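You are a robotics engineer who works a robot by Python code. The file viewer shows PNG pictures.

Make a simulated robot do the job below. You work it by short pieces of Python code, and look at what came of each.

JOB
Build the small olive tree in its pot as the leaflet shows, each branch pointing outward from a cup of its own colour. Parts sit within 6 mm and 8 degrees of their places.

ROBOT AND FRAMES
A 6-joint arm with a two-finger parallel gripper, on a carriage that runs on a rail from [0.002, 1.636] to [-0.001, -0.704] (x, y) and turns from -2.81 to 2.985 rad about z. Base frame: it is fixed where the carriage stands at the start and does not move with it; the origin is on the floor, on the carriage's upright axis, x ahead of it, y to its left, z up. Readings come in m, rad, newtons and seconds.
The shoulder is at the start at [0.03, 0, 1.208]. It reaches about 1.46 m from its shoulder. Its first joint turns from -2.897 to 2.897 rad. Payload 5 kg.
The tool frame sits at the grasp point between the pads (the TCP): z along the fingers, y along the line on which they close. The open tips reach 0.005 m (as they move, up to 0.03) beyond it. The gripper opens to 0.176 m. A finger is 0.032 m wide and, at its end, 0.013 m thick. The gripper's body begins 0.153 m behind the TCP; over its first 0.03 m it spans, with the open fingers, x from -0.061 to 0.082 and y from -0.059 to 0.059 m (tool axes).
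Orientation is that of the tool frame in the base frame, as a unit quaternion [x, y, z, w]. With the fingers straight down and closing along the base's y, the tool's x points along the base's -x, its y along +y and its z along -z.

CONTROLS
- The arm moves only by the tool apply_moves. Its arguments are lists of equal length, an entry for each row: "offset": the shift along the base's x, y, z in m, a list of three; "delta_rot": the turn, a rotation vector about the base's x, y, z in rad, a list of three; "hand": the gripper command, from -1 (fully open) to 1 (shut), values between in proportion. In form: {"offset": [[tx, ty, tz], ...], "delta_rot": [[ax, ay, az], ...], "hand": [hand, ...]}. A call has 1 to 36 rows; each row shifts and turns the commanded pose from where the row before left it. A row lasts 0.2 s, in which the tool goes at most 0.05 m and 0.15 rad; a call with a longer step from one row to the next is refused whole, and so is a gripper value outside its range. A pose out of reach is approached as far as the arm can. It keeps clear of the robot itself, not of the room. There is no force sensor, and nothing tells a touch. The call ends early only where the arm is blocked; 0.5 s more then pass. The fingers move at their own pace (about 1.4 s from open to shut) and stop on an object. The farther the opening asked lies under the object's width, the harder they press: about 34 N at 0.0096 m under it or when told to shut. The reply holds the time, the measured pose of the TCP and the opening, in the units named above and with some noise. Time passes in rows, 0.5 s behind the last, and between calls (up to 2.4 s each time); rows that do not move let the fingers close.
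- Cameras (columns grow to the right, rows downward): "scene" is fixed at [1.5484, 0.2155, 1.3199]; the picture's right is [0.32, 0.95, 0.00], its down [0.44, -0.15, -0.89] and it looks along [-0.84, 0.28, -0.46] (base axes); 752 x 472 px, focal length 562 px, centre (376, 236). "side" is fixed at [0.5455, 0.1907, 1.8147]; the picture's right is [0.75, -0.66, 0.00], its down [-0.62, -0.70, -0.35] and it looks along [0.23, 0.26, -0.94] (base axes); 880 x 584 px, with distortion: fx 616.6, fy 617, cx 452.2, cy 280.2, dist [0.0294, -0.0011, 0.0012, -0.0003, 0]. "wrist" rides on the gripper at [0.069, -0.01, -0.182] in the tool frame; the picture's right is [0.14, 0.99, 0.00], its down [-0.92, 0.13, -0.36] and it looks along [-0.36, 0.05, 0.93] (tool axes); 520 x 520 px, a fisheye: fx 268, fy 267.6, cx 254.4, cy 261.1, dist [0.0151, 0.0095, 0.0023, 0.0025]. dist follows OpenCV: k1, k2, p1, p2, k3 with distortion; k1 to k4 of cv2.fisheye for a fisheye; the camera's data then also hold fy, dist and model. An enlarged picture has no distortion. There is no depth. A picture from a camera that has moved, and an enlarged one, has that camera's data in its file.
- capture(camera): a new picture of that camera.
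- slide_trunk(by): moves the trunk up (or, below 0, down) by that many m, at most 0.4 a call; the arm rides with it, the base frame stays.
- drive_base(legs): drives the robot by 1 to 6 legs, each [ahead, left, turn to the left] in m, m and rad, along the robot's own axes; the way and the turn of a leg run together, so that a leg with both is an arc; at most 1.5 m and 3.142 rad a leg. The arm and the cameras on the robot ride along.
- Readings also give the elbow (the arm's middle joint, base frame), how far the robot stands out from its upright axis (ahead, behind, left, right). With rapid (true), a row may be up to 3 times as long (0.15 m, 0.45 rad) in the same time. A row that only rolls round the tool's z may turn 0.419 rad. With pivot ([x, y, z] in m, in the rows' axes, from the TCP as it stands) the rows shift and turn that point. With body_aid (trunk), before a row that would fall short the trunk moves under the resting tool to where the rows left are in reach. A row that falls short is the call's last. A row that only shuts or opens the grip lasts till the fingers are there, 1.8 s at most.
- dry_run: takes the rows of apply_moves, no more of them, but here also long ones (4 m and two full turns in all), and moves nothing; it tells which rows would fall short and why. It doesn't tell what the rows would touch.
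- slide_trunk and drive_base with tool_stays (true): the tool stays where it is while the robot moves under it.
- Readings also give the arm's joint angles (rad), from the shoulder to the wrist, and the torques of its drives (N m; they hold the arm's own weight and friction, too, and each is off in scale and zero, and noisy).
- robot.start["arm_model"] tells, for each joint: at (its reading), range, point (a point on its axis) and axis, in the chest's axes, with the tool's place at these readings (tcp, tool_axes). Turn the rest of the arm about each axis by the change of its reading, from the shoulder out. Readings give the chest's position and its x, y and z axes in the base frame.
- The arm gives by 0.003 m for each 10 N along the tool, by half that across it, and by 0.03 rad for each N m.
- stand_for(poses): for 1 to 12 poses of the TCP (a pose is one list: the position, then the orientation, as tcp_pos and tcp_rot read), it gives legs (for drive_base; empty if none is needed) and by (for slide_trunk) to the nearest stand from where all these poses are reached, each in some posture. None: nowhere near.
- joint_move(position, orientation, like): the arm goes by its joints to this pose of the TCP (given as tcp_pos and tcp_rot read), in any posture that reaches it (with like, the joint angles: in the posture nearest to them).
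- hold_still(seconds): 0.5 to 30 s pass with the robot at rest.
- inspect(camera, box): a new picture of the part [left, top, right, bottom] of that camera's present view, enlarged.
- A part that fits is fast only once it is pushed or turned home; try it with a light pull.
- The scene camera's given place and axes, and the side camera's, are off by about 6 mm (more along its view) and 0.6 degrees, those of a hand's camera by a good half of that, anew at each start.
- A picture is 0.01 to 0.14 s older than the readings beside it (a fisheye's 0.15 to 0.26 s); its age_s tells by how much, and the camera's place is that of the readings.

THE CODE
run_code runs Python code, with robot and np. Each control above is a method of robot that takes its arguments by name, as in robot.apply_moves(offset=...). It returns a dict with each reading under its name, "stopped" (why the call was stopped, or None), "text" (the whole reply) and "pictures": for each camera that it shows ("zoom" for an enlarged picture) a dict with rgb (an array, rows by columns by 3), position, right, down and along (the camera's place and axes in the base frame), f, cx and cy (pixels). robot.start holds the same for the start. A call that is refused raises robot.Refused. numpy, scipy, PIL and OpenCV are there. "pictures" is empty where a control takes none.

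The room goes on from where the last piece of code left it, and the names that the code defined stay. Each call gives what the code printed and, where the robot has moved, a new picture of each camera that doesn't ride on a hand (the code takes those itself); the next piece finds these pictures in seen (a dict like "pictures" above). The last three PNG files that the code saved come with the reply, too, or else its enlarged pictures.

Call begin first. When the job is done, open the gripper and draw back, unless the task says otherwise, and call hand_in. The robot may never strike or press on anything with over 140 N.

Request:
begin()

```text
The code runs in /workdir/runs/start0.
clock: 0.0
tcp_pos: [0.5798, 0.1594, 1.1021]
tcp_rot: [0.0, 1.0, -0.001, -0.001]
finger_gap: 0.1761
joint angles: [-0.283, 0.363, 0.0, 2.185, 0.0, 0.593, 0.283]
joint torques: [2.59, -40.84, -2.76, -9.21, 0.12, 0.12, -0.53]
elbow: [0.2913, 0.0764, 1.799]
trunk travel left (down, up): [-0.175, 0.175]
robot x, y, heading: [-0.0027, -0.0013, 0.001]
stands out: [0.648, 0.247, 1.866, 0.937]
chest position: [0.0004, -0.0003, 1.2073]
chest axes: [[1.0, 0.0, 0.0], [0.0, 1.0, 0.0], [0.0, 0.0, 1.0]]
at 0 s; pictures: scene, side
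```

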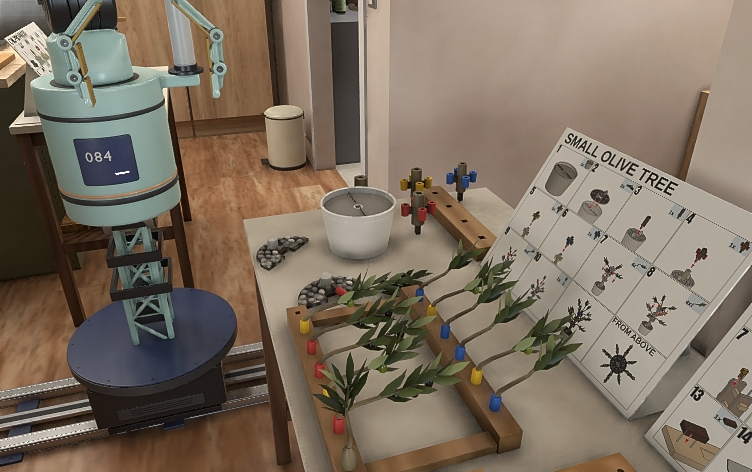

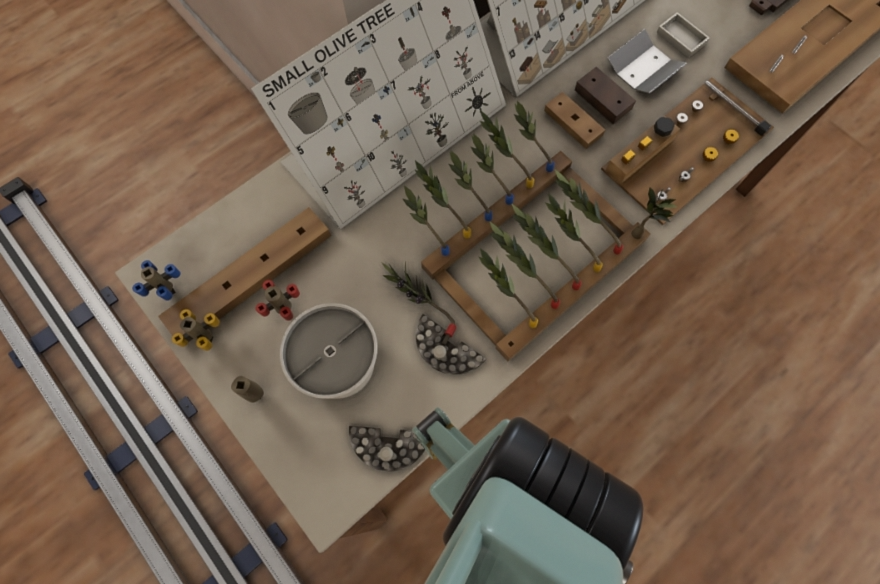

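```python
import json
print({k:v for k,v in robot.start.items() if k not in('pictures','text')})
for k,p in robot.start['pictures'].items():
    print(k,{a:b for a,b in p.items() if a!='rgb'})
r=robot.inspect(camera='scene',box=[480,110,752,430])
print(r['text'])
print({a:b for a,b in r['pictures']['zoom'].items() if a!='rgb'}, r['pictures']['zoom']['rgb'].shape)
r=robot.inspect(camera='side',box=[250,0,510,230])
```

```text
{'stopped': None, 'clock': 0.0, 'tcp_pos': [0.5798, 0.1594, 1.1021], 'tcp_rot': [0.0, 1.0, -0.001, -0.001], 'finger_gap': 0.1761, 'joint angles': [-0.283, 0.363, 0.0, 2.185, 0.0, 0.593, 0.283], 'joint torques': [2.59, -40.84, -2.76, -9.21, 0.12, 0.12, -0.53], 'elbow': [0.2913, 0.0764, 1.799], 'trunk travel left (down, up)': [-0.175, 0.175], 'robot x, y, heading': [-0.0027, -0.0013, 0.001], 'stands out': [0.648, 0.247, 1.866, 0.937], 'chest position': [0.0004, -0.0003, 1.2073], 'chest axes': [[1.0, 0.0, 0.0], [0.0, 1.0, 0.0], [0.0, 0.0, 1.0]], 'arm_model': {'at': [-0.28205, 0.36338, 0.0, 2.18463, 0.0, 0.59341, 0.28187], 'range': [[-2.86234, 2.86234], [-1.46608, 2.05949], [0.0, 0.0], [0.03491, 2.56563], [-2.86234, 2.86234], [-2.00713, 2.00713], [-3.00197, 3.00197]], 'point': [[0.03, 0.0, -0.178], [0.03, 0.0, 0.0], [0.0965, 0.0193, 0.1822], [0.2922, 0.076, 0.5912], [0.4089, 0.1098, 0.4916], [0.5807, 0.1595, 0.2264], [0.5807, 0.1595, 0.1564]], 'axis': [[0.0, 0.0, -1.0], [-0.2783, 0.9605, 0.0], [0.0, 0.0, 0.0], [-0.2783, 0.9605, 0.0], [0.5372, 0.1556, -0.829], [-0.2783, 0.9605, 0.0], [0.0001, 0.0, -1.0]], 'slides': [False, False, False, False, False, False, False], 'tcp': [0.5808, 0.1595, -0.1066], 'tool_axes': [[-1.0, -0.0001, -0.0001], [-0.0001, 1.0, 0.0], [0.0001, 0.0, -1.0]]}}
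scene {'position': array([1.5484, 0.2155, 1.3199]), 'right': array([0.3166, 0.9486, 0.    ]), 'down': array([ 0.4382, -0.1463, -0.8869]), 'along': array([-0.8413,  0.2808, -0.462 ]), 'f': 561.6, 'cx': 376.0, 'cy': 236.0, 'age_s': 0.033}
wrist {'position': array([0.5101, 0.1512, 1.2832]), 'right': array([-0.1382,  0.9904, -0.    ]), 'down': array([0.9228, 0.1288, 0.363 ]), 'along': array([ 0.3595,  0.0501, -0.9318]), 'f': 268.0, 'cx': 254.4, 'cy': 261.1, 'fy': 267.6, 'dist': array([0.0151, 0.0095, 0.0023, 0.0025]), 'model': 'fisheye', 'age_s': 0.192}
side {'position': array([0.5455, 0.1907, 1.8147]), 'right': array([ 0.7508, -0.6606,  0.    ]), 'down': array([-0.6188, -0.7033, -0.3498]), 'along': array([ 0.2311,  0.2626, -0.9368]), 'f': 616.6, 'cx': 452.2, 'cy': 280.2, 'fy': 617.0, 'dist': array([ 0.0294, -0.0011,  0.0012, -0.0003,  0.    ]), 'model': 'radial', 'age_s': 0.036}
1.47 times; it has an f, cx and cy of its own
{'position': array([1.5484, 0.2155, 1.3199]), 'right': array([0.3166, 0.9486, 0.    ]), 'down': array([ 0.4382, -0.1463, -0.8869]), 'along': array([-0.8413,  0.2808, -0.462 ]), 'f': 828.3, 'cx': 197.4, 'cy': 185.8, 'age_s': 0.033} (472, 752, 3)
at 0 s; pictures: 002_zoom.png, 003_zoom.png
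```

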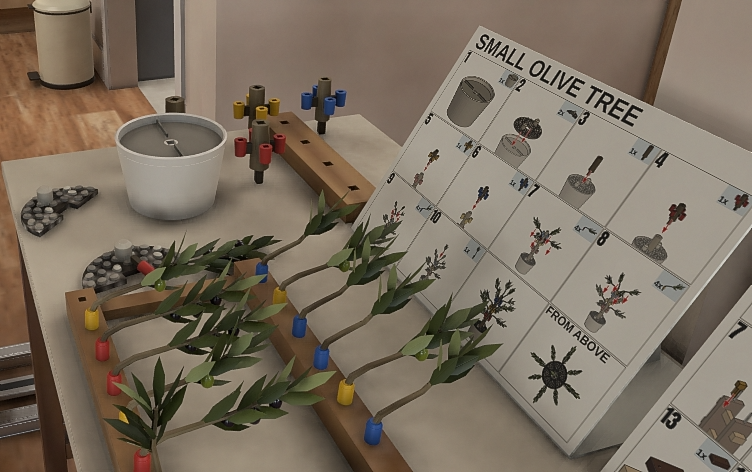

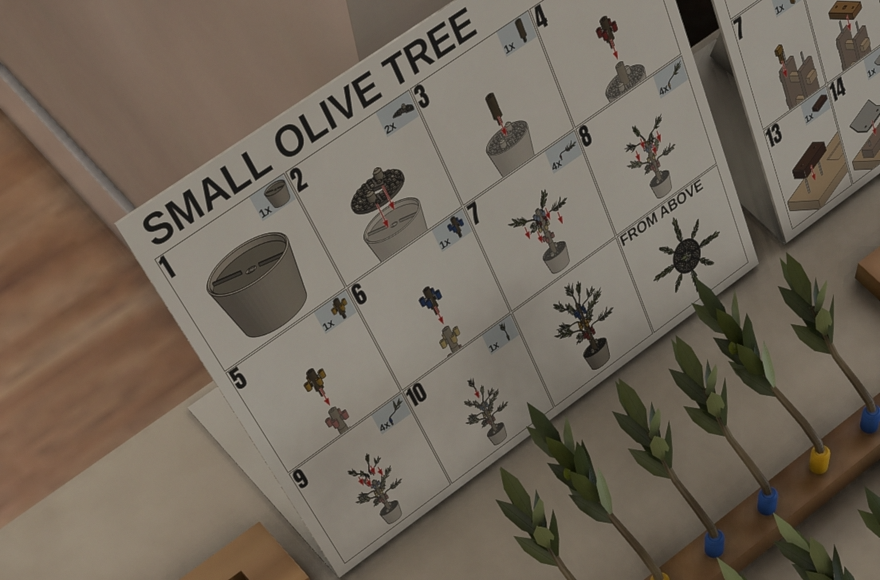

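```python
from PIL import Image
import cv2
def save(im,name):
    Image.fromarray(np.asarray(im).astype(np.uint8)).save(name)
def zoom(cam,box):
    return robot.inspect(camera=cam,box=[int(b) for b in box])['pictures']['zoom']
a=zoom('side',[265,60,415,160]); save(a['rgb'],'a.png')
a=zoom('side',[365,0,515,100]); save(a['rgb'],'b.png')
a=zoom('side',[300,110,450,210]); save(a['rgb'],'c.png')
```

```text
at 0 s; pictures: a.png, b.png, c.png
```

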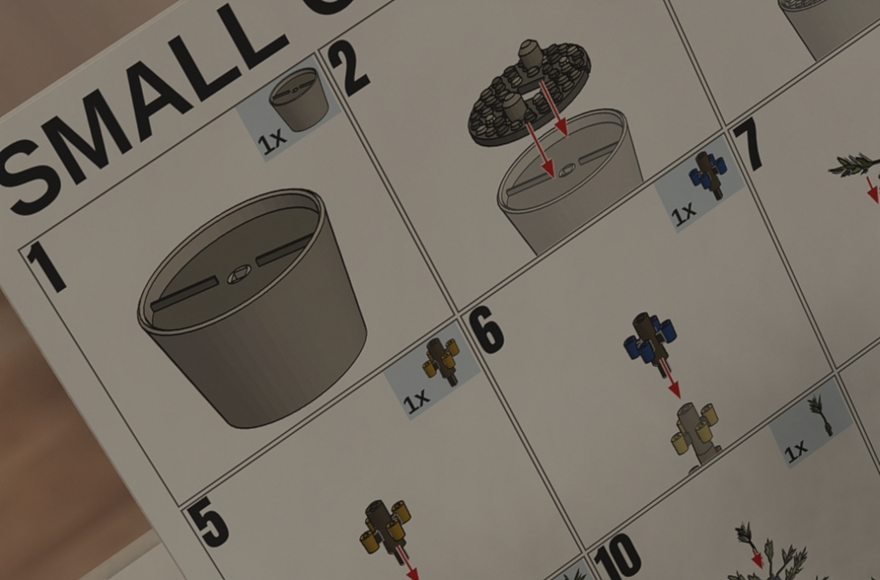

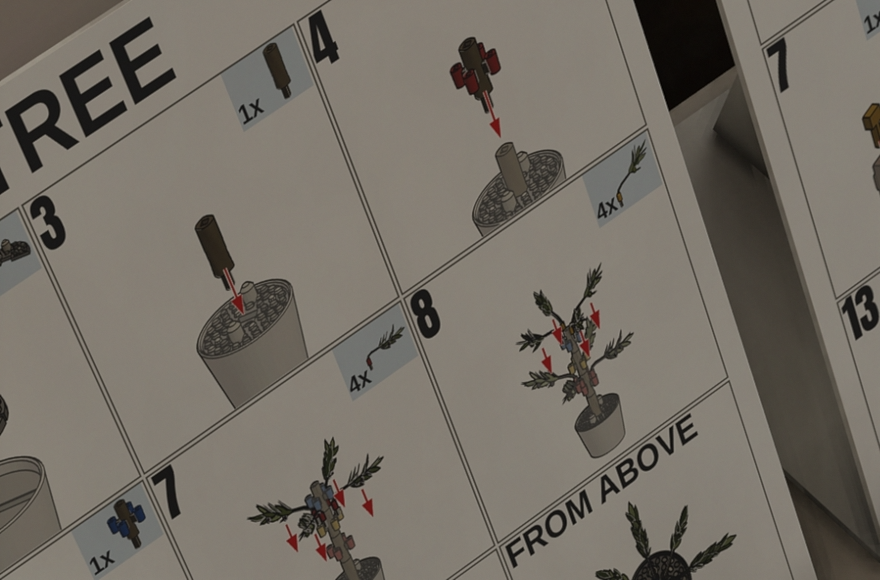

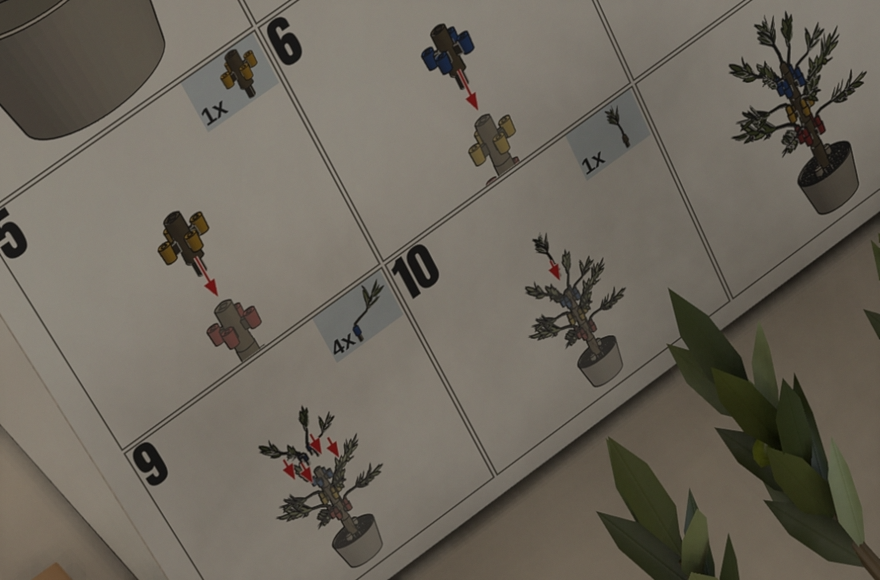

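```python
a=zoom('side',[385,65,535,165]); save(a['rgb'],'a.png')
a=zoom('scene',[530,145,660,228]); save(a['rgb'],'b.png')
a=zoom('scene',[600,190,752,310]); save(a['rgb'],'c.png')
```

```text
at 0 s; pictures: a.png, b.png, c.png
```

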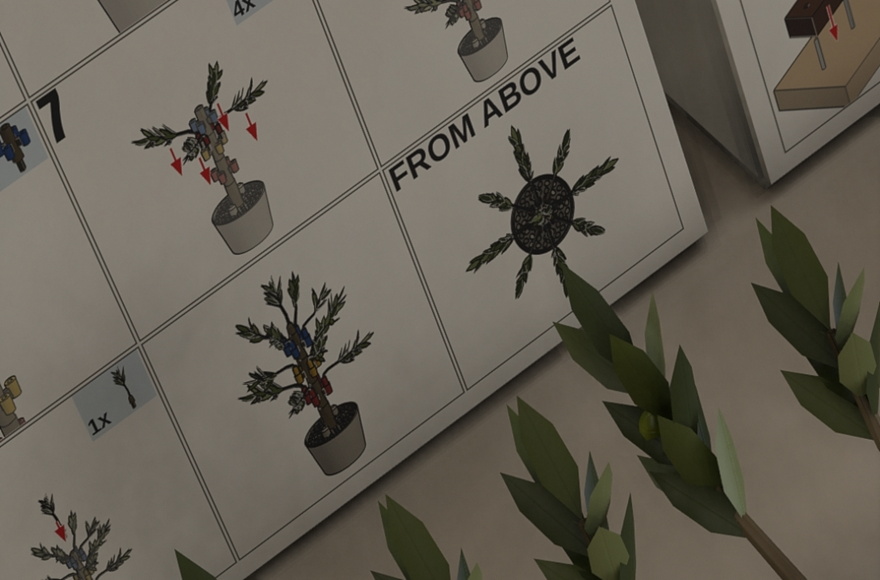

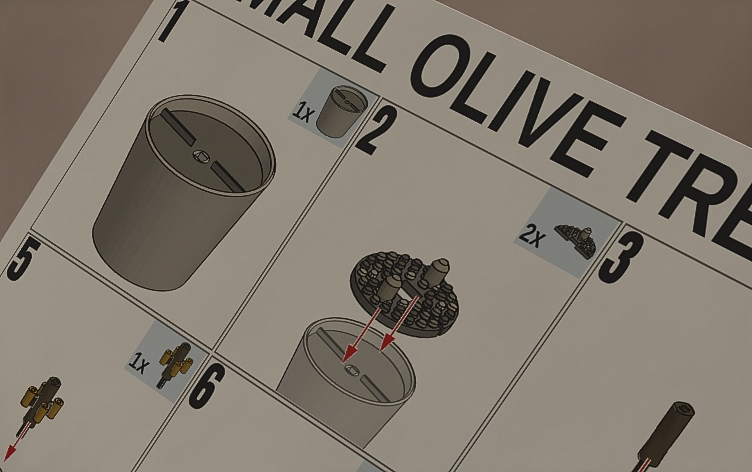

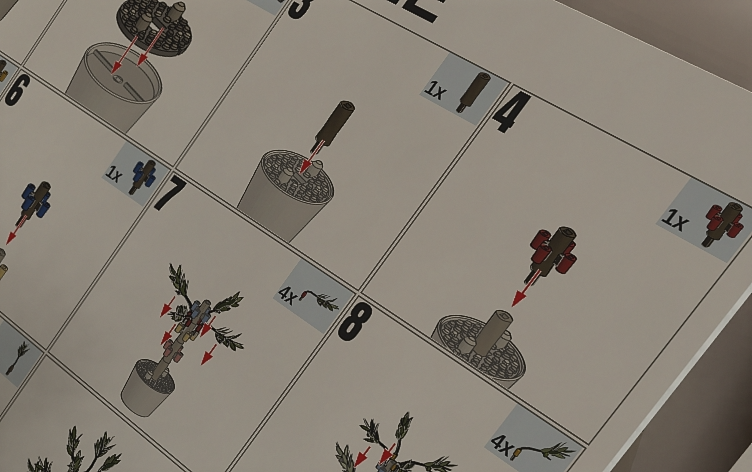

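```python
a=zoom('side',[120,230,330,420]); save(a['rgb'],'a.png')
a=zoom('side',[300,250,540,490]); save(a['rgb'],'b.png')
a=zoom('scene',[310,150,500,270]); save(a['rgb'],'c.png')
```

```text
at 0 s; pictures: a.png, b.png, c.png
```

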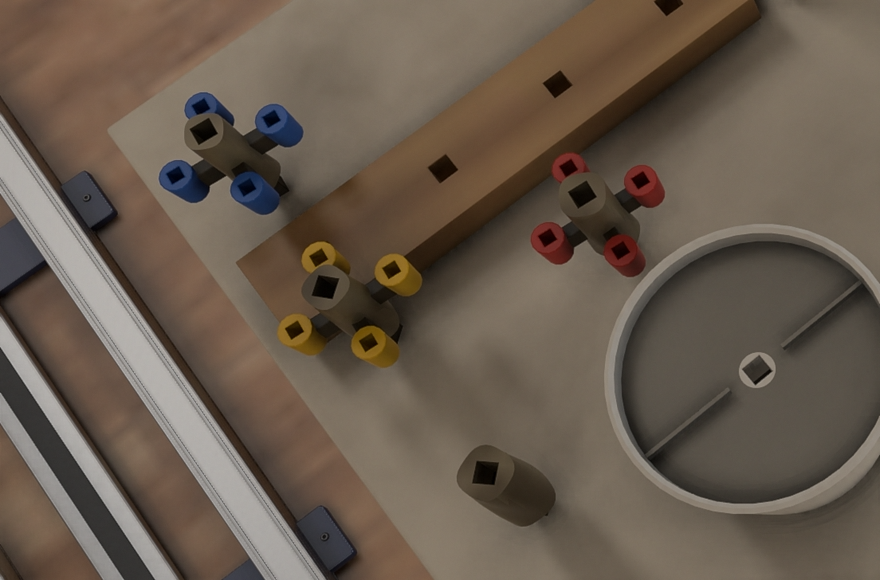

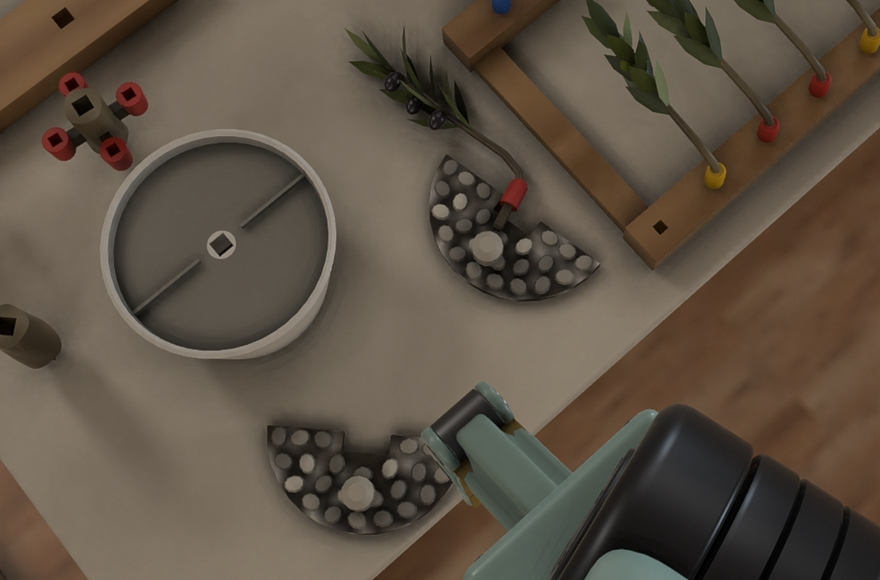

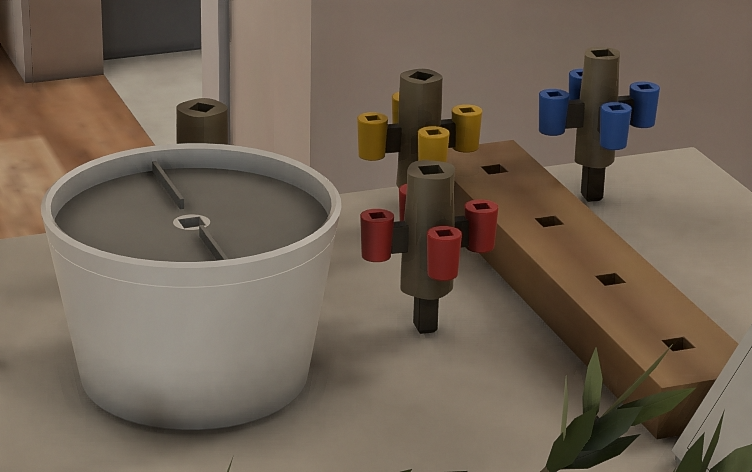

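```python
a=zoom('side',[390,120,700,370]); save(a['rgb'],'a.png')
a=zoom('scene',[245,215,445,340]); save(a['rgb'],'b.png')
a=zoom('scene',[280,290,580,472]); save(a['rgb'],'c.png')
```

```text
at 0 s; pictures: a.png, b.png, c.png
```

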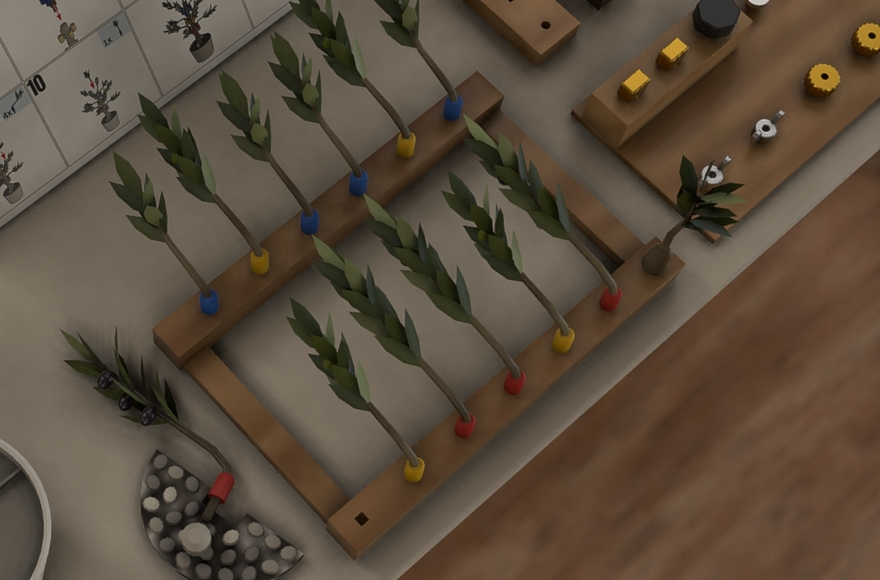

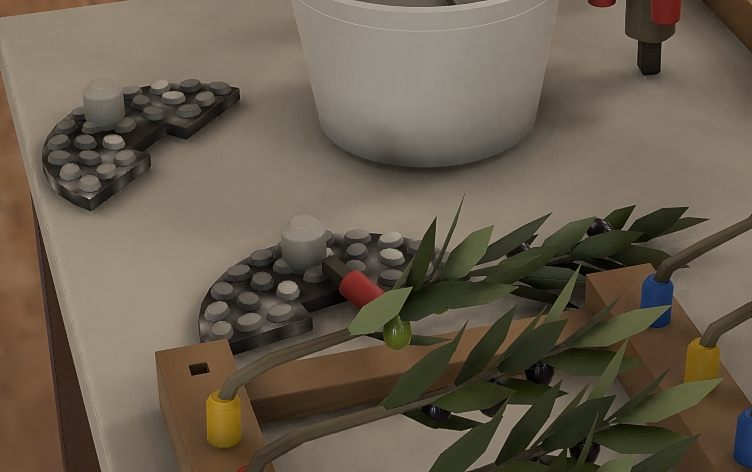

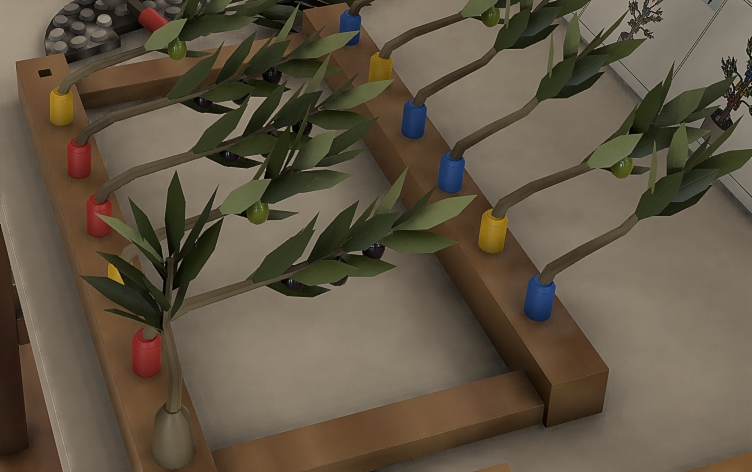

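```python
import time
from scipy.spatial.transform import Rotation as Rot
from scipy.optimize import least_squares
np.set_printoptions(precision=4,suppress=True,linewidth=160)
r=robot.capture(camera='wrist')
print(r['text']); print(r.keys())
w=r['pictures']['wrist']; save(cv2.resize(w['rgb'],None,fx=2,fy=2,interpolation=cv2.INTER_CUBIC),'a.png')
def ray(p,u,v):
    x=(u-p['cx'])/p['f']; y=(v-p['cy'])/p.get('fy',p['f'])
    if p.get('model')=='fisheye':
        k=p['dist']; td=np.hypot(x,y); t=td
        for i in range(20):
            t=td/(1+k[0]*t**2+k[1]*t**4+k[2]*t**6+k[3]*t**8)
        s=np.sin(t)/max(td,1e-9); d=np.array([x*s,y*s,np.cos(t)])
    elif p.get('model')=='radial':
        q=cv2.undistortPoints(np.array([[[x,y]]],float),np.eye(3),np.array(p['dist']))[0,0]; d=np.array([q[0],q[1],1])
    else: d=np.array([x,y,1])
    D=d[0]*p['right']+d[1]*p['down']+d[2]*p['along']
    return np.array(p['position']),D/np.linalg.norm(D)
def tri(rays):
    A=np.zeros((3,3));b=np.zeros(3)
    for o,d in rays:
        M=np.eye(3)-np.outer(d,d);A+=M;b+=M@o
    X=np.linalg.solve(A,b)
    return X,[np.linalg.norm(np.cross(X-o,d)) for o,d in rays]
def onz(p,u,v,z):
    o,d=ray(p,u,v); return o+d*(z-o[2])/d[2]
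S=robot.start['pictures']['scene'];D=robot.start['pictures']['side']
for n,a,b in [('pot hole',(358,207),(330,351)),('trunk top',(361,177),(241,385)),('red top',(419,193),(273,294)),('yel top',(416,169),(188,324)),('blue top',(462,164),(148,273)),('table corner',(243.5,219),(321,553)),('table corner2',(485,187),(116,272)),('rack hole',(297.5,313),(511,343)),('knobA',(272,240),(386,452)),('knobB',(325.5,277),(439,352)),('top',(349,448),(639,228))]:
    print(n,*tri([ray(S,*a),ray(D,*b)]))
```

```text
taken
dict_keys(['stopped', 'text', 'taken', 'pictures'])
pot hole [0.5577 0.5043 0.8473] [np.float64(0.0036752718250627186), np.float64(0.003675271825062638)]
trunk top [0.4214 0.5515 0.8546] [np.float64(0.0048227103231949136), np.float64(0.004822710323194863)]
red top [0.5461 0.6411 0.8541] [np.float64(0.004195205828367464), np.float64(0.004195205828367762)]
yel top [0.414  0.6884 0.8547] [np.float64(0.0036266161038394714), np.float64(0.003626616103839625)]
blue top [0.4127 0.8075 0.8527] [np.float64(0.003160449401644071), np.float64(0.0031604494016440046)]
table corner [0.3535 0.288  0.7599] [np.float64(0.006543866656287989), np.float64(0.006543866656287979)]
table corner2 [0.3576 0.9075 0.7587] [np.float64(0.0034337961369452245), np.float64(0.0034337961369450116)]
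rack hole [0.7985 0.3289 0.7894] [np.float64(0.003046103911519964), np.float64(0.003046103911519958)]
knobA [0.5248 0.3313 0.7851] [np.float64(0.002995906841554492), np.float64(0.002995906841554544)]
knobB [0.6968 0.3999 0.7839] [np.float64(0.0035237529330777798), np.float64(0.0035237529330776336)]
top [1.1091 0.3278 0.8132] [np.float64(0.0020408285984341154), np.float64(0.0020408285984340416)]
at 0 s; pictures: a.png
```

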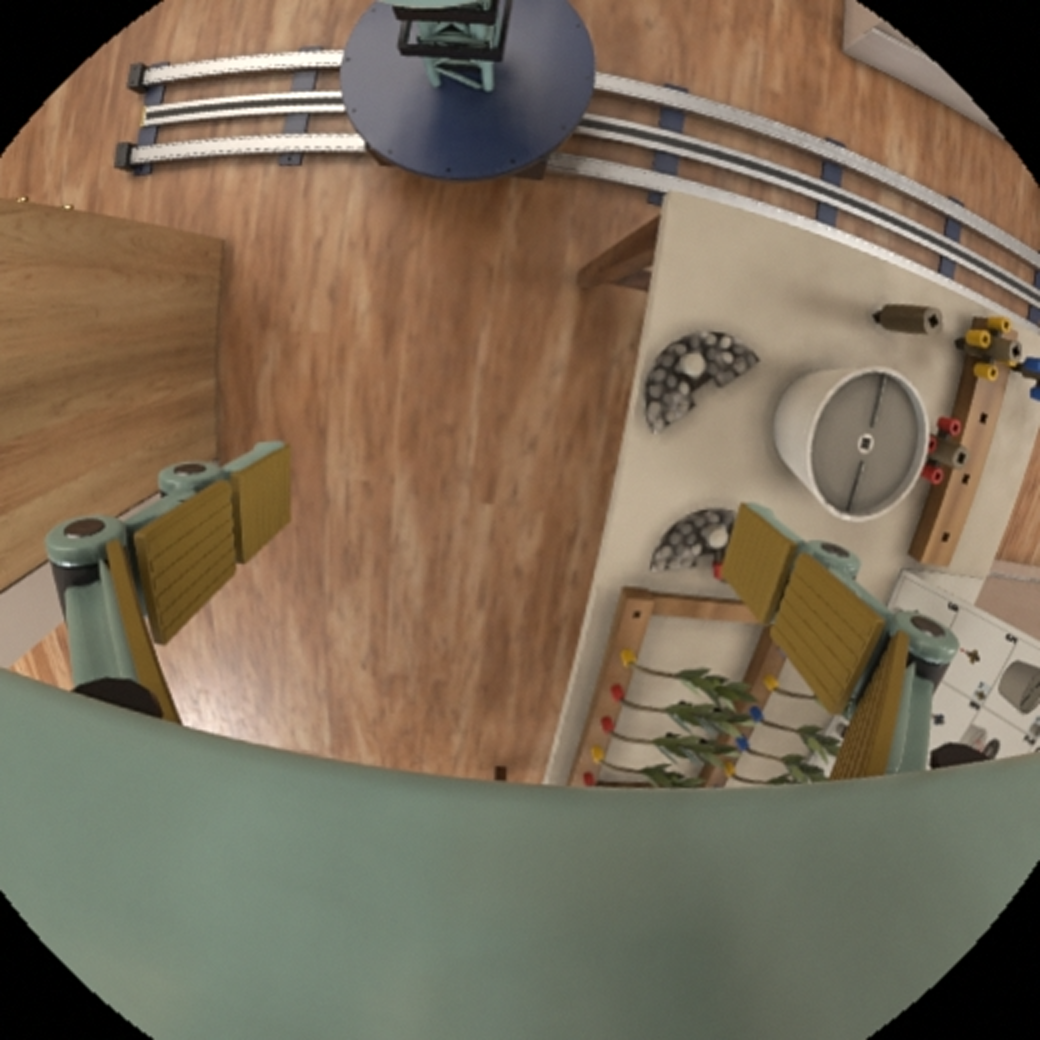

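```python
def meas(n=1):
    P=[];Q=[];G=[]
    for i in range(n):
        r=robot.hold_still(seconds=0.5); P.append(r['tcp_pos']);Q.append(r['tcp_rot']);G.append(r['finger_gap'])
    st['last']=r
    return np.array(P),Rot.from_quat(Q),np.array(G)
st={}
P,Q,G=meas(12)
print(P.mean(0),P.std(0),(Q*Q.mean().inv()).as_rotvec().std(0),Q.mean().as_quat(),G.mean(),G.std())
print(st['last']['text'])
R0=Rot.from_quat([0,1,0,0])
def RZ(deg): return Rot.from_euler('z',deg,degrees=True)
st['p']=P.mean(0); st['R']=Q.mean(); st['hand']=-1.0
def rows_to(p,R,step=0.04,astep=0.12,p0=None,R_0=None):
    p0=st['p'] if p0 is None else p0; R_0=st['R'] if R_0 is None else R_0
    d=np.array(p)-p0; rv=(R*R_0.inv()).as_rotvec()
    n=int(max(1,np.ceil(np.linalg.norm(d)/step-1e-9),np.ceil(np.linalg.norm(rv)/astep-1e-9)))
    return [d/n]*n,[rv/n]*n
def go(p=None,R=None,hand=None,step=0.04,astep=0.12,verbose=True):
    p=st['p'].copy() if p is None else np.array(p,float); R=st['R'] if R is None else R
    if hand is not None: st['hand']=float(hand)
    o,a=rows_to(p,R,step,astep)
    for i in range(0,len(o),36):
        r=robot.apply_moves(offset=[list(map(float,x)) for x in o[i:i+36]],delta_rot=[list(map(float,x)) for x in a[i:i+36]],hand=[st['hand']]*len(o[i:i+36]))
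        st['last']=r
        if r['stopped']:
            print('STOPPED',r['text']); st['p']=np.array(r['tcp_pos']); st['R']=Rot.from_quat(r['tcp_rot']); raise RuntimeError('stopped')
    st['p']=p; st['R']=R
    if verbose: print('at',r['tcp_pos'],'err mm',np.round((np.array(r['tcp_pos'])-p)*1000,1),'rot err deg',np.round(np.degrees((Rot.from_quat(r['tcp_rot'])*R.inv()).as_rotvec()),2),'gap',r['finger_gap'],'q',r['joint angles'])
    return r
def dry(p,R):
    o,a=rows_to(p,R,0.3,0.5)
    return robot.dry_run(offset=[list(map(float,x)) for x in o],delta_rot=[list(map(float,x)) for x in a],hand=[st['hand']]*len(o))['text']
print(dry([0.58,0.5,1.1],R0))
r=go([0.58,0.5,1.1],R0)
print(r['text'],r['pictures'].keys())
P,Q,G=meas(6); print(P.mean(0),Q.mean().as_quat())
w=robot.capture(camera='wrist')['pictures']['wrist']; save(cv2.resize(w['rgb'],None,fx=2,fy=2,interpolation=cv2.INTER_CUBIC),'a.png')
print({a:b for a,b in w.items() if a!='rgb'})
z=zoom('wrist',[200,150,330,280]); save(z['rgb'],'b.png');print({a:b for a,b in z.items() if a!='rgb'},z['rgb'].shape)
```

```text
[0.5798 0.1594 1.1021] [0. 0. 0.] [0. 0. 0.] [ 0.     1.    -0.001 -0.001] 0.1761 0.0
clock: 6.1
tcp_pos: [0.5798, 0.1594, 1.1021]
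tcp_rot: [0.0, 1.0, -0.001, -0.001]
finger_gap: 0.1761
joint angles: [-0.283, 0.363, 0.0, 2.185, 0.0, 0.593, 0.283]
joint torques: [2.1, -40.78, -2.64, -9.17, 0.14, 0.14, -0.53]
elbow: [0.2913, 0.0764, 1.799]
trunk travel left (down, up): [-0.175, 0.175]
robot x, y, heading: [-0.0027, -0.0013, 0.001]
stands out: [0.648, 0.247, 1.866, 0.937]
chest position: [0.0004, -0.0003, 1.2073]
chest axes: [[1.0, 0.0, 0.0], [0.0, 1.0, 0.0], [0.0, 0.0, 1.0]]
every row is in reach
at [0.5809, 0.5006, 1.1001] err mm [0.9 0.6 0.1] rot err deg [-0.69  0.    0.  ] gap 0.1761 q [-0.74, 0.564, 0.0, 1.794, -0.012, 0.794, 0.75]
clock: 8.4
tcp_pos: [0.5809, 0.5006, 1.1001]
tcp_rot: [0.0, 1.0, -0.006, 0.0]
finger_gap: 0.1761
joint angles: [-0.74, 0.564, 0.0, 1.794, -0.012, 0.794, 0.75]
joint torques: [1.03, -53.78, -2.81, -12.18, -0.15, 0.54, -0.26]
elbow: [0.3138, 0.2592, 1.7329]
joints allow a turn about the tool's z of: [2.269, -3.665]
trunk travel left (down, up): [-0.175, 0.175]
robot x, y, heading: [-0.0027, -0.0013, 0.001]
stands out: [0.655, 0.247, 1.866, 0.937]
chest position: [0.0005, -0.0007, 1.2073]
chest axes: [[1.0, -0.0001, -0.0001], [0.0001, 1.0, 0.0003], [0.0001, -0.0003, 1.0]] dict_keys([])
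[0.5821 0.4999 1.0992] [ 0.001  1.     0.    -0.001]
{'position': array([0.5133, 0.4906, 1.2824]), 'right': array([-0.1384,  0.9904,  0.0002]), 'down': array([0.9231, 0.1289, 0.3622]), 'along': array([ 0.3587,  0.0503, -0.9321]), 'f': 268.0, 'cx': 254.4, 'cy': 261.1, 'fy': 267.6, 'dist': array([0.0151, 0.0095, 0.0023, 0.0025]), 'model': 'fisheye', 'age_s': 0.191}
{'position': array([0.5133, 0.4906, 1.2824]), 'right': array([-0.1384,  0.9904,  0.0002]), 'down': array([0.9231, 0.1289, 0.3622]), 'along': array([ 0.3587,  0.0503, -0.9321]), 'f': 991.0, 'cx': 215.6, 'cy': 447.6, 'age_s': 0.191} (520, 520, 3)
at 11 s; pictures: scene, side, a.png, b.png
```

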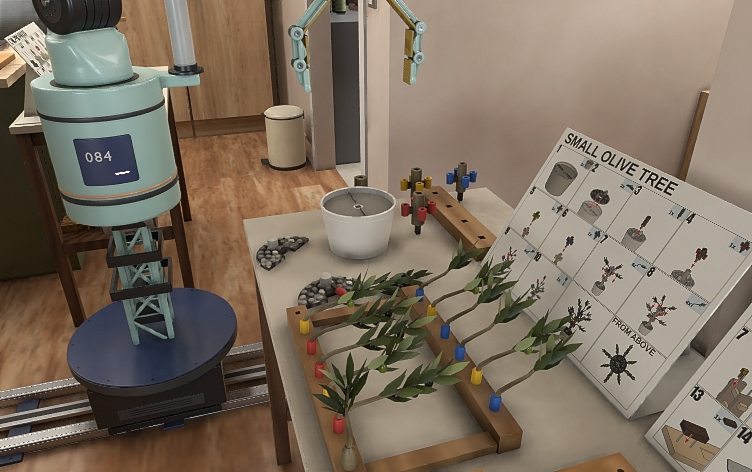

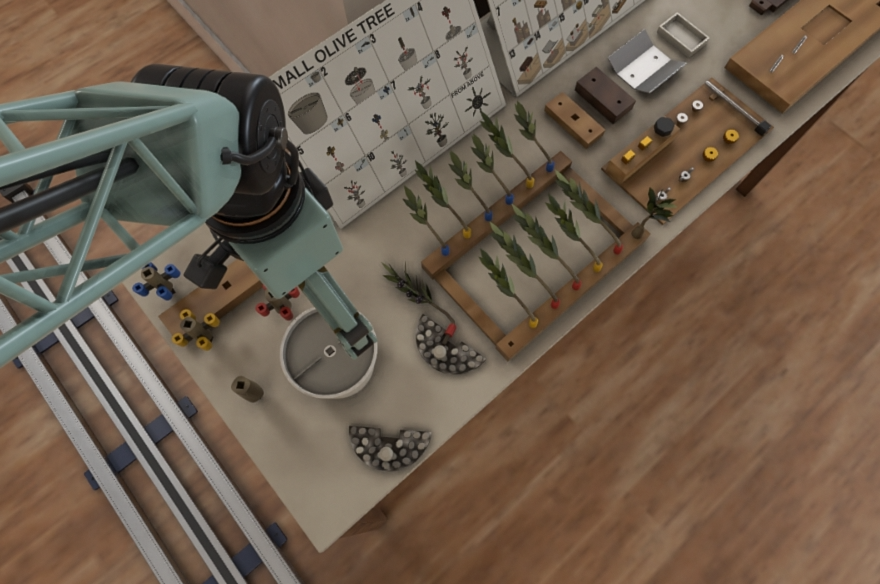

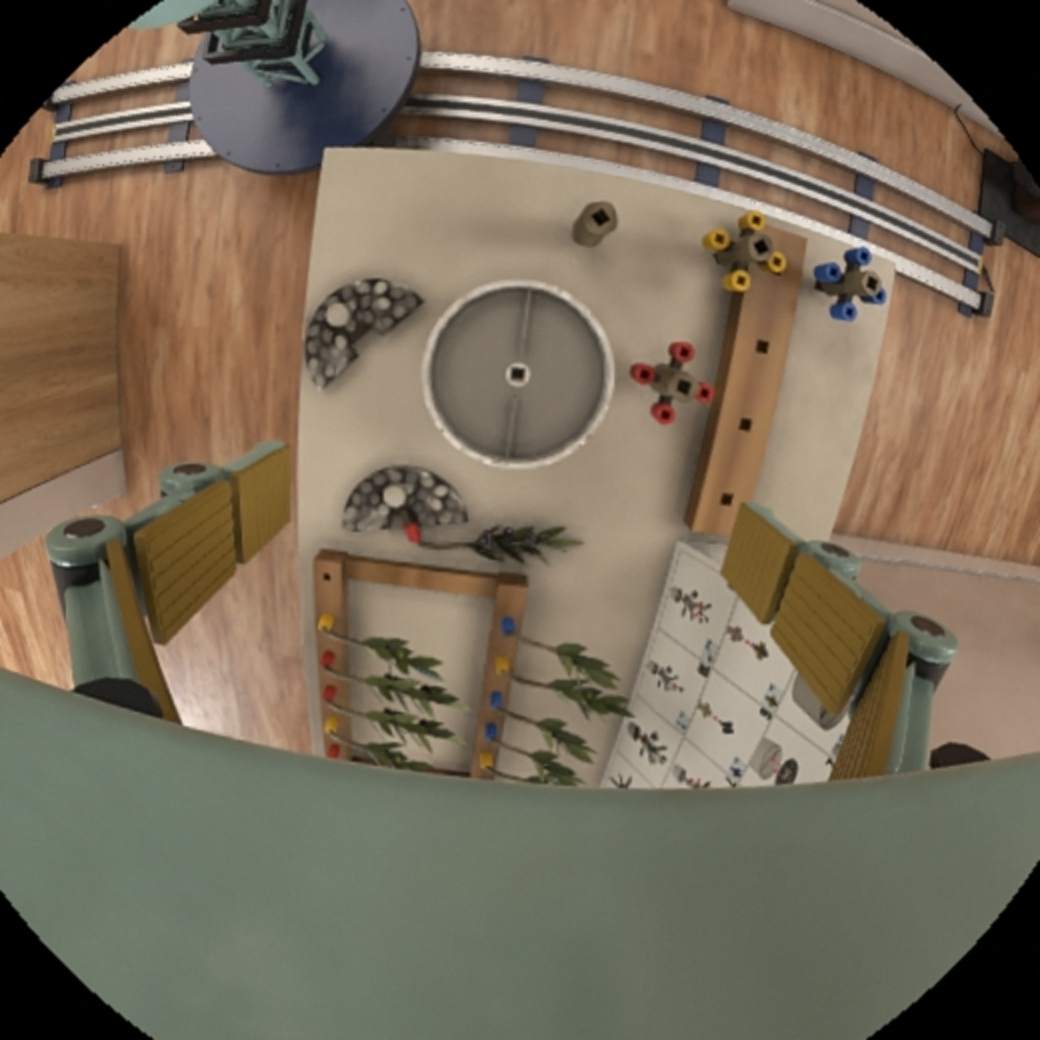

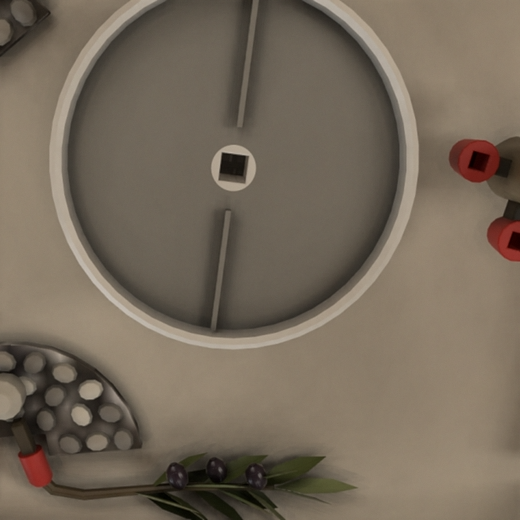

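```python
def proj(p,X):
    d=np.array(X)-p['position']; c=np.array([d@p['right'],d@p['down'],d@p['along']])
    if p.get('model')=='fisheye':
        k=p['dist']; rr=np.hypot(c[0],c[1]); t=np.arctan2(rr,c[2]); td=t*(1+k[0]*t**2+k[1]*t**4+k[2]*t**6+k[3]*t**8)
        x,y=c[0]/rr*td,c[1]/rr*td
    else:
        x,y=c[0]/c[2],c[1]/c[2]
        if p.get('model')=='radial':
            k1,k2,p1,p2,k3=p['dist']; r2=x*x+y*y; s=1+k1*r2+k2*r2**2+k3*r2**3
            x,y=x*s+2*p1*x*y+p2*(r2+2*x*x), y*s+p1*(r2+2*y*y)+2*p2*x*y
    return np.array([p['cx']+p['f']*x,p['cy']+p.get('fy',p['f'])*y])
SIZE={'scene':(752,472),'side':(880,584),'wrist':(520,520)}
def look_raw(cam,p,X,mag=6):
    W,H=SIZE[cam]; u,v=proj(p,X); w,h=W/mag,H/mag
    l=np.clip(u-w/2,0,W-w); t=np.clip(v-h/2,0,H-h)
    return zoom(cam,[round(l),round(t),min(W,round(l+w)),min(H,round(t+h))])
def crop(im,u,v,s):
    M=np.float32([[1,0,s-round(u)],[0,1,s-round(v)]]); return cv2.warpAffine(im,M,(2*s,2*s))
w=robot.capture(camera='wrist')['pictures']['wrist']
F={'pot':np.array([0.5577,0.5043,0.8473]),'trunk':np.array([0.4214,0.5515,0.8546]),'red':np.array([0.5461,0.6411,0.8541]),'yel':np.array([0.414,0.6884,0.8547]),'blue':np.array([0.4127,0.8075,0.8527]),'rack':np.array([0.7985,0.3289,0.7894])}
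for n,uv in [('b1',(381,173.5)),('b2',(372.5,212)),('b3',(363.5,249.5))]: F[n]=onz(w,*uv,0.79)
t=time.time(); tiles=[]
for cam,p in [('wrist',w),('scene',S),('side',D)]:
    row=[]
    for n,X in F.items():
        z=look_raw(cam,p,X); u,v=proj(z,X); row.append(crop(z['rgb'],u,v,70))
    print(cam,z['f'])
    tiles.append(np.hstack(row))
save(np.vstack(tiles),'a.png'); print(time.time()-t)
```

```text
wrist 1314.2
scene 3355.1
side 3696.7
22.05451011657715
at 11 s; pictures: a.png
```

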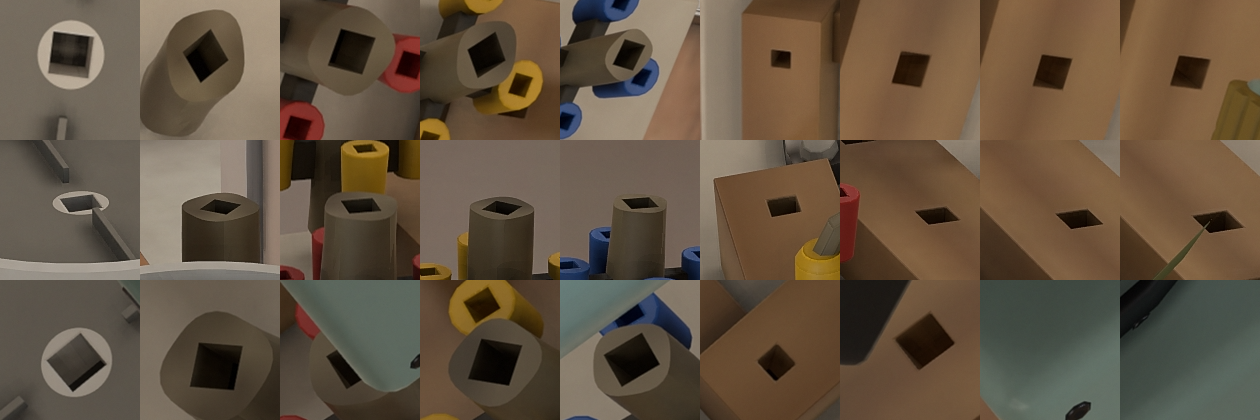

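```python
def quad_fit(im,u,v,rad,mode='dark',dbg=None):
    # rad: rough half size of the hole in px
    s=int(max(25,rad*3.2)); U=4
    c=crop(im,u,v,s); g=c.astype(np.float32).sum(2)/3
    g=cv2.resize(g,None,fx=U,fy=U,interpolation=cv2.INTER_CUBIC); g=cv2.GaussianBlur(g,(0,0),2)
    yy,xx=np.mgrid[:g.shape[0],:g.shape[1]]; rr=np.hypot(xx-s*U,yy-s*U)
    inner=g[rr<rad*U*1.6]
    if mode=='dark':
        lo=np.percentile(inner,8); hi=np.percentile(inner,80); m=(g<(lo*0.4+hi*0.6)).astype(np.uint8)
    else:
        hi=np.percentile(inner,95); m=(g<hi*0.85).astype(np.uint8)
    n,lab,stt,cen=cv2.connectedComponentsWithStats(m,connectivity=4)
    best=None
    for i in range(1,n):
        A=stt[i,4]/(U*U)
        if A<0.12*4*rad*rad or A>2.2*4*rad*rad: continue
        x,y,ww,hh=stt[i,:4]
        if x==0 or y==0 or x+ww>=g.shape[1] or y+hh>=g.shape[0]: continue
        d=np.hypot(*(cen[i]-s*U))
        if best is None or d<best[0]: best=(d,i)
    if best is None: return None
    cnt=max(cv2.findContours((lab==best[1]).astype(np.uint8),cv2.RETR_EXTERNAL,cv2.CHAIN_APPROX_NONE)[0],key=len)
    hull=cv2.convexHull(cnt); q=None
    for e in np.linspace(0.01,0.15,30):
        a=cv2.approxPolyDP(hull,e*cv2.arcLength(hull,True),True)
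        if len(a)==4: q=a[:,0].astype(float);break
    if q is None: return None
    from scipy.ndimage import map_coordinates
    for it in range(2):
        L=[]; res=[]
        cc=q.mean(0)
        for i in range(4):
            a,b=q[i],q[(i+1)%4]; t=(b-a)/np.linalg.norm(b-a); nn=np.array([t[1],-t[0]])
            if nn@(a-cc)<0: nn=-nn
            pts=[]
            for f in np.linspace(0.2,0.8,13):
                o=a+(b-a)*f; ss=np.arange(-10,10.1,0.5); P=o+ss[:,None]*nn
                pr=map_coordinates(g,[P[:,1],P[:,0]],order=1); gr=np.gradient(pr); k=np.argmax(gr)
                wv=np.clip(gr-0.6*gr[k],0,None); pts.append(o+nn*(ss@wv)/max(wv.sum(),1e-9))
            pts=np.array(pts); m0=pts.mean(0); uu,sv,vt=np.linalg.svd(pts-m0); L.append((m0,vt[0])); res.append(sv[1]/np.sqrt(13)/U)
        q2=[]
        for i in range(4):
            (a,da),(b,db)=L[i-1],L[i]; M=np.array([da,-db]).T
            if abs(np.linalg.det(M))<1e-3: return None
            tt=np.linalg.solve(M,b-a); q2.append(a+da*tt[0])
        q=np.array(q2)
    tt=np.linalg.solve(np.array([q[2]-q[0],-(q[3]-q[1])]).T,q[1]-q[0]); cen=q[0]+(q[2]-q[0])*tt[0]
    f=lambda P:(P+0.5)/U-0.5+np.array([round(u)-s,round(v)-s])
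    vis=cv2.resize(c,None,fx=U,fy=U,interpolation=cv2.INTER_CUBIC); cv2.polylines(vis,[q.astype(np.int32)],True,(0,255,0),1)
    return dict(c=f(cen),q=f(q),res=max(res),vis=cv2.resize(vis,(120,120),interpolation=cv2.INTER_AREA))
HS={n:0.006 for n in F}; HS['rack']=0.004
def meta(p): return {a:b for a,b in p.items() if a!='rgb'}
def observe(cam,p,names,tag):
    row=[]
    for n in names:
        X=F[n]; u,v=proj(p,X); W,H=SIZE[cam]; vis=np.zeros((120,120,3),np.uint8)
        ok=(20<u<W-20 and 20<v<H-20)
        if cam=='wrist': ok=ok and np.hypot(u-254,v-261)<215 and v<335+0.12*u
        if ok:
            z=look_raw(cam,p,X); u,v=proj(z,X); rad=HS[n]*z['f']/((X-z['position'])@z['along'])
            o=quad_fit(z['rgb'],u,v,rad,'ring' if n=='pot' else 'dark')
            if o is not None:
                OBS.append(dict(cam=cam,tag=tag,n=n,z=meta(z),c=o['c'],q=o['q'],res=o['res'],tcp=st['last']['tcp_pos'],rot=st['last']['tcp_rot'])); vis=o['vis']
                cv2.putText(vis,'%d %.2f'%(len(OBS)-1,o['res']),(2,12),0,0.4,(255,255,0))
            else: vis=cv2.resize(crop(z['rgb'],u,v,60),(120,120))//2
        row.append(vis)
    return np.hstack(row)
OBS=[];POSES=[]
def settle(s=1.0):
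    st['last']=robot.hold_still(seconds=s); return st['last']
def wcap(): return robot.capture(camera='wrist')['pictures']['wrist']
rows=[]
for i,(p,R) in enumerate([([0.58,0.5,1.1],R0),([0.55,0.66,1.05],R0),([0.66,0.42,1.05],R0),([0.52,0.6,1.05],RZ(90)*R0),([0.56,0.6,1.1],RZ(45)*R0),([0.55,0.55,1.05],RZ(-80)*R0)]):
    go(p,R); r=settle(1.5); w=wcap(); POSES.append((np.array(p),R,r,meta(w)))
    rows.append(observe('wrist',w,list(F),i))
save(np.vstack(rows),'a.png')
```

```text
at [0.5823, 0.4999, 1.0991] err mm [ 2.3 -0.1 -0.9] rot err deg [ 0.    0.11 -0.11] gap 0.1761 q [-0.737, 0.559, 0.0, 1.803, 0.0, 0.78, 0.737]
at [0.553, 0.661, 1.0511] err mm [3.  1.  1.1] rot err deg [-0.57  0.   -0.11] gap 0.1761 q [-0.906, 0.728, 0.0, 1.573, -0.009, 0.85, 0.913]
at [0.6611, 0.4211, 1.0485] err mm [ 1.1  1.1 -1.5] rot err deg [ 0.69  0.34 -0.11] gap 0.1761 q [-0.581, 0.625, 0.0, 1.805, 0.017, 0.71, 0.567]
at [0.5194, 0.5999, 1.0501] err mm [-0.6 -0.1  0.1] rot err deg [-0.08 -0.08 -0.16] gap 0.1761 q [-0.887, 0.644, 0.0, 1.759, -0.002, 0.74, -0.681]
at [0.561, 0.5998, 1.1006] err mm [ 1.  -0.2  0.6] rot err deg [ 0.26 -0.02 -0.08] gap 0.1761 q [-0.846, 0.625, 0.0, 1.665, 0.002, 0.85, 0.059]
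at [0.5504, 0.5504, 1.0495] err mm [ 0.4  0.4 -0.5] rot err deg [-0.07 -0.09  0.14] gap 0.1761 q [-0.815, 0.623, 0.0, 1.806, -0.005, 0.71, 2.215]
at 33 s; pictures: scene, side, a.png
```

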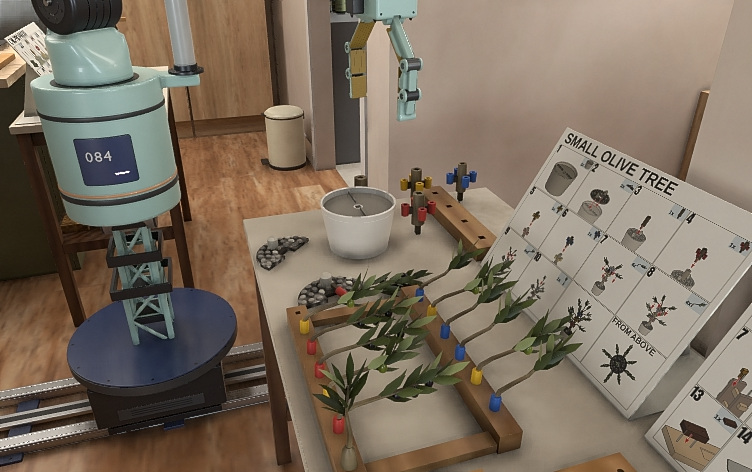

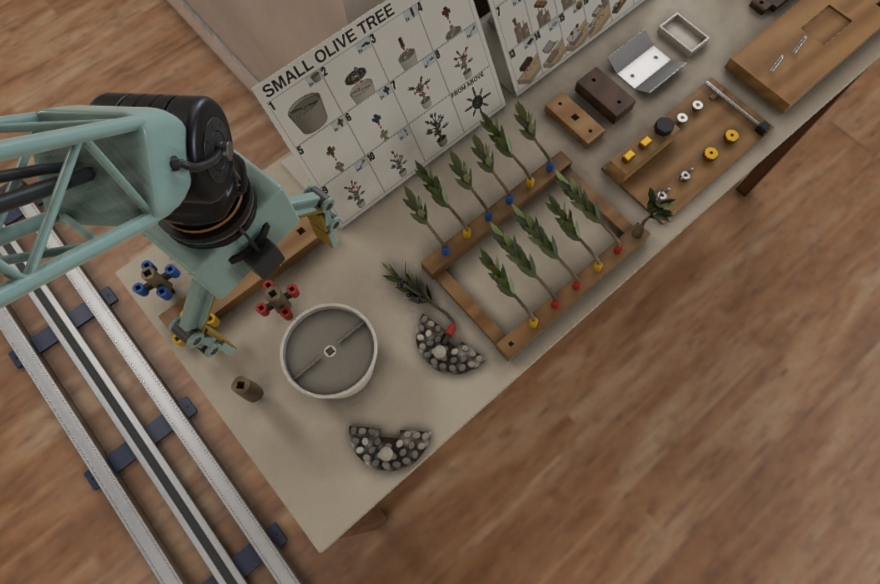

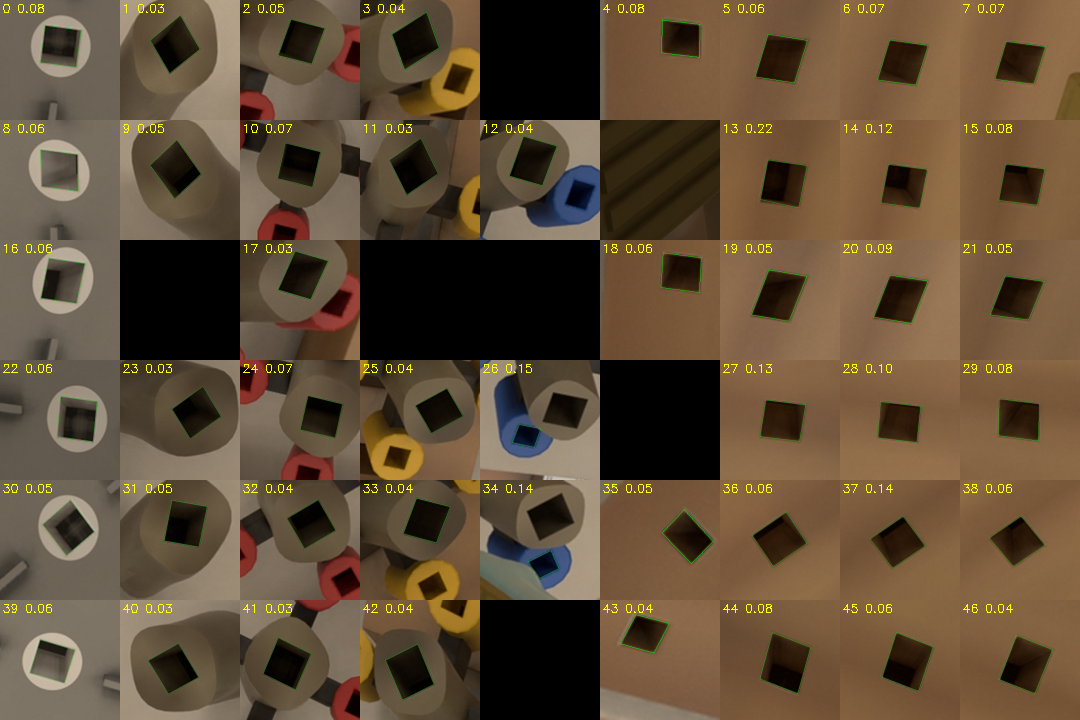

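```python
for i in (26,34): OBS[i]['bad']=True
rows=[observe('scene',S,list(F),'S'),observe('side',D,list(F),'D')]
save(np.vstack(rows),'a.png')
for p,R,r,w in POSES:
    Rc=np.array([w['right'],w['down'],w['along']]).T
    Rt=Rot.from_quat(r['tcp_rot'])
    print(p,np.round((np.array(r['tcp_pos'])-p)*1000,1), 'cam in cmd frame',R.inv().apply(w['position']-p),'cam in read frame',Rt.inv().apply(w['position']-r['tcp_pos']), np.degrees((R.inv()*Rot.from_matrix(Rc)).as_rotvec()),np.degrees((Rt.inv()*Rot.from_matrix(Rc)).as_rotvec()))
```

```text
[0.58 0.5  1.1 ] [ 2.3 -0.1 -0.9] cam in cmd frame [ 0.0667 -0.0094 -0.1824] cam in read frame [ 0.0693 -0.0094 -0.1832] [-17.4702 -15.1827  81.0376] [-17.5629 -15.2553  80.9109]
[0.55 0.66 1.05] [2.8 0.6 1.1] cam in cmd frame [ 0.0678 -0.0083 -0.1826] cam in read frame [ 0.0706 -0.0087 -0.1815] [-17.4937 -15.3284  81.0462] [-17.4107 -15.3873  80.9136]
[0.66 0.42 1.05] [ 1.1  1.5 -1.5] cam in cmd frame [ 0.0687 -0.0078 -0.182 ] cam in read frame [ 0.0698 -0.0089 -0.1835] [-17.4083 -15.2028  80.9759] [-17.3142 -15.283   80.9564]
[0.52 0.6  1.05] [-0.3 -0.2  0. ] cam in cmd frame [ 0.0673 -0.0087 -0.1823] cam in read frame [ 0.0671 -0.0092 -0.1823] [-17.4641 -15.326   81.2081] [-17.4797 -15.2959  81.0483]
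[0.56 0.6  1.1 ] [0.7 0.  0.3] cam in cmd frame [ 0.0684 -0.0095 -0.1818] cam in read frame [ 0.0681 -0.0089 -0.1818] [-17.5237 -15.4146  80.9137] [-17.3238 -15.2231  80.9689]
[0.55 0.55 1.05] [ 0.5  0.4 -0.5] cam in cmd frame [ 0.0688 -0.0105 -0.181 ] cam in read frame [ 0.0682 -0.0108 -0.1816] [-17.6721 -15.086   81.1056] [-17.5427 -15.078   81.1688]
at 33 s; pictures: a.png
```

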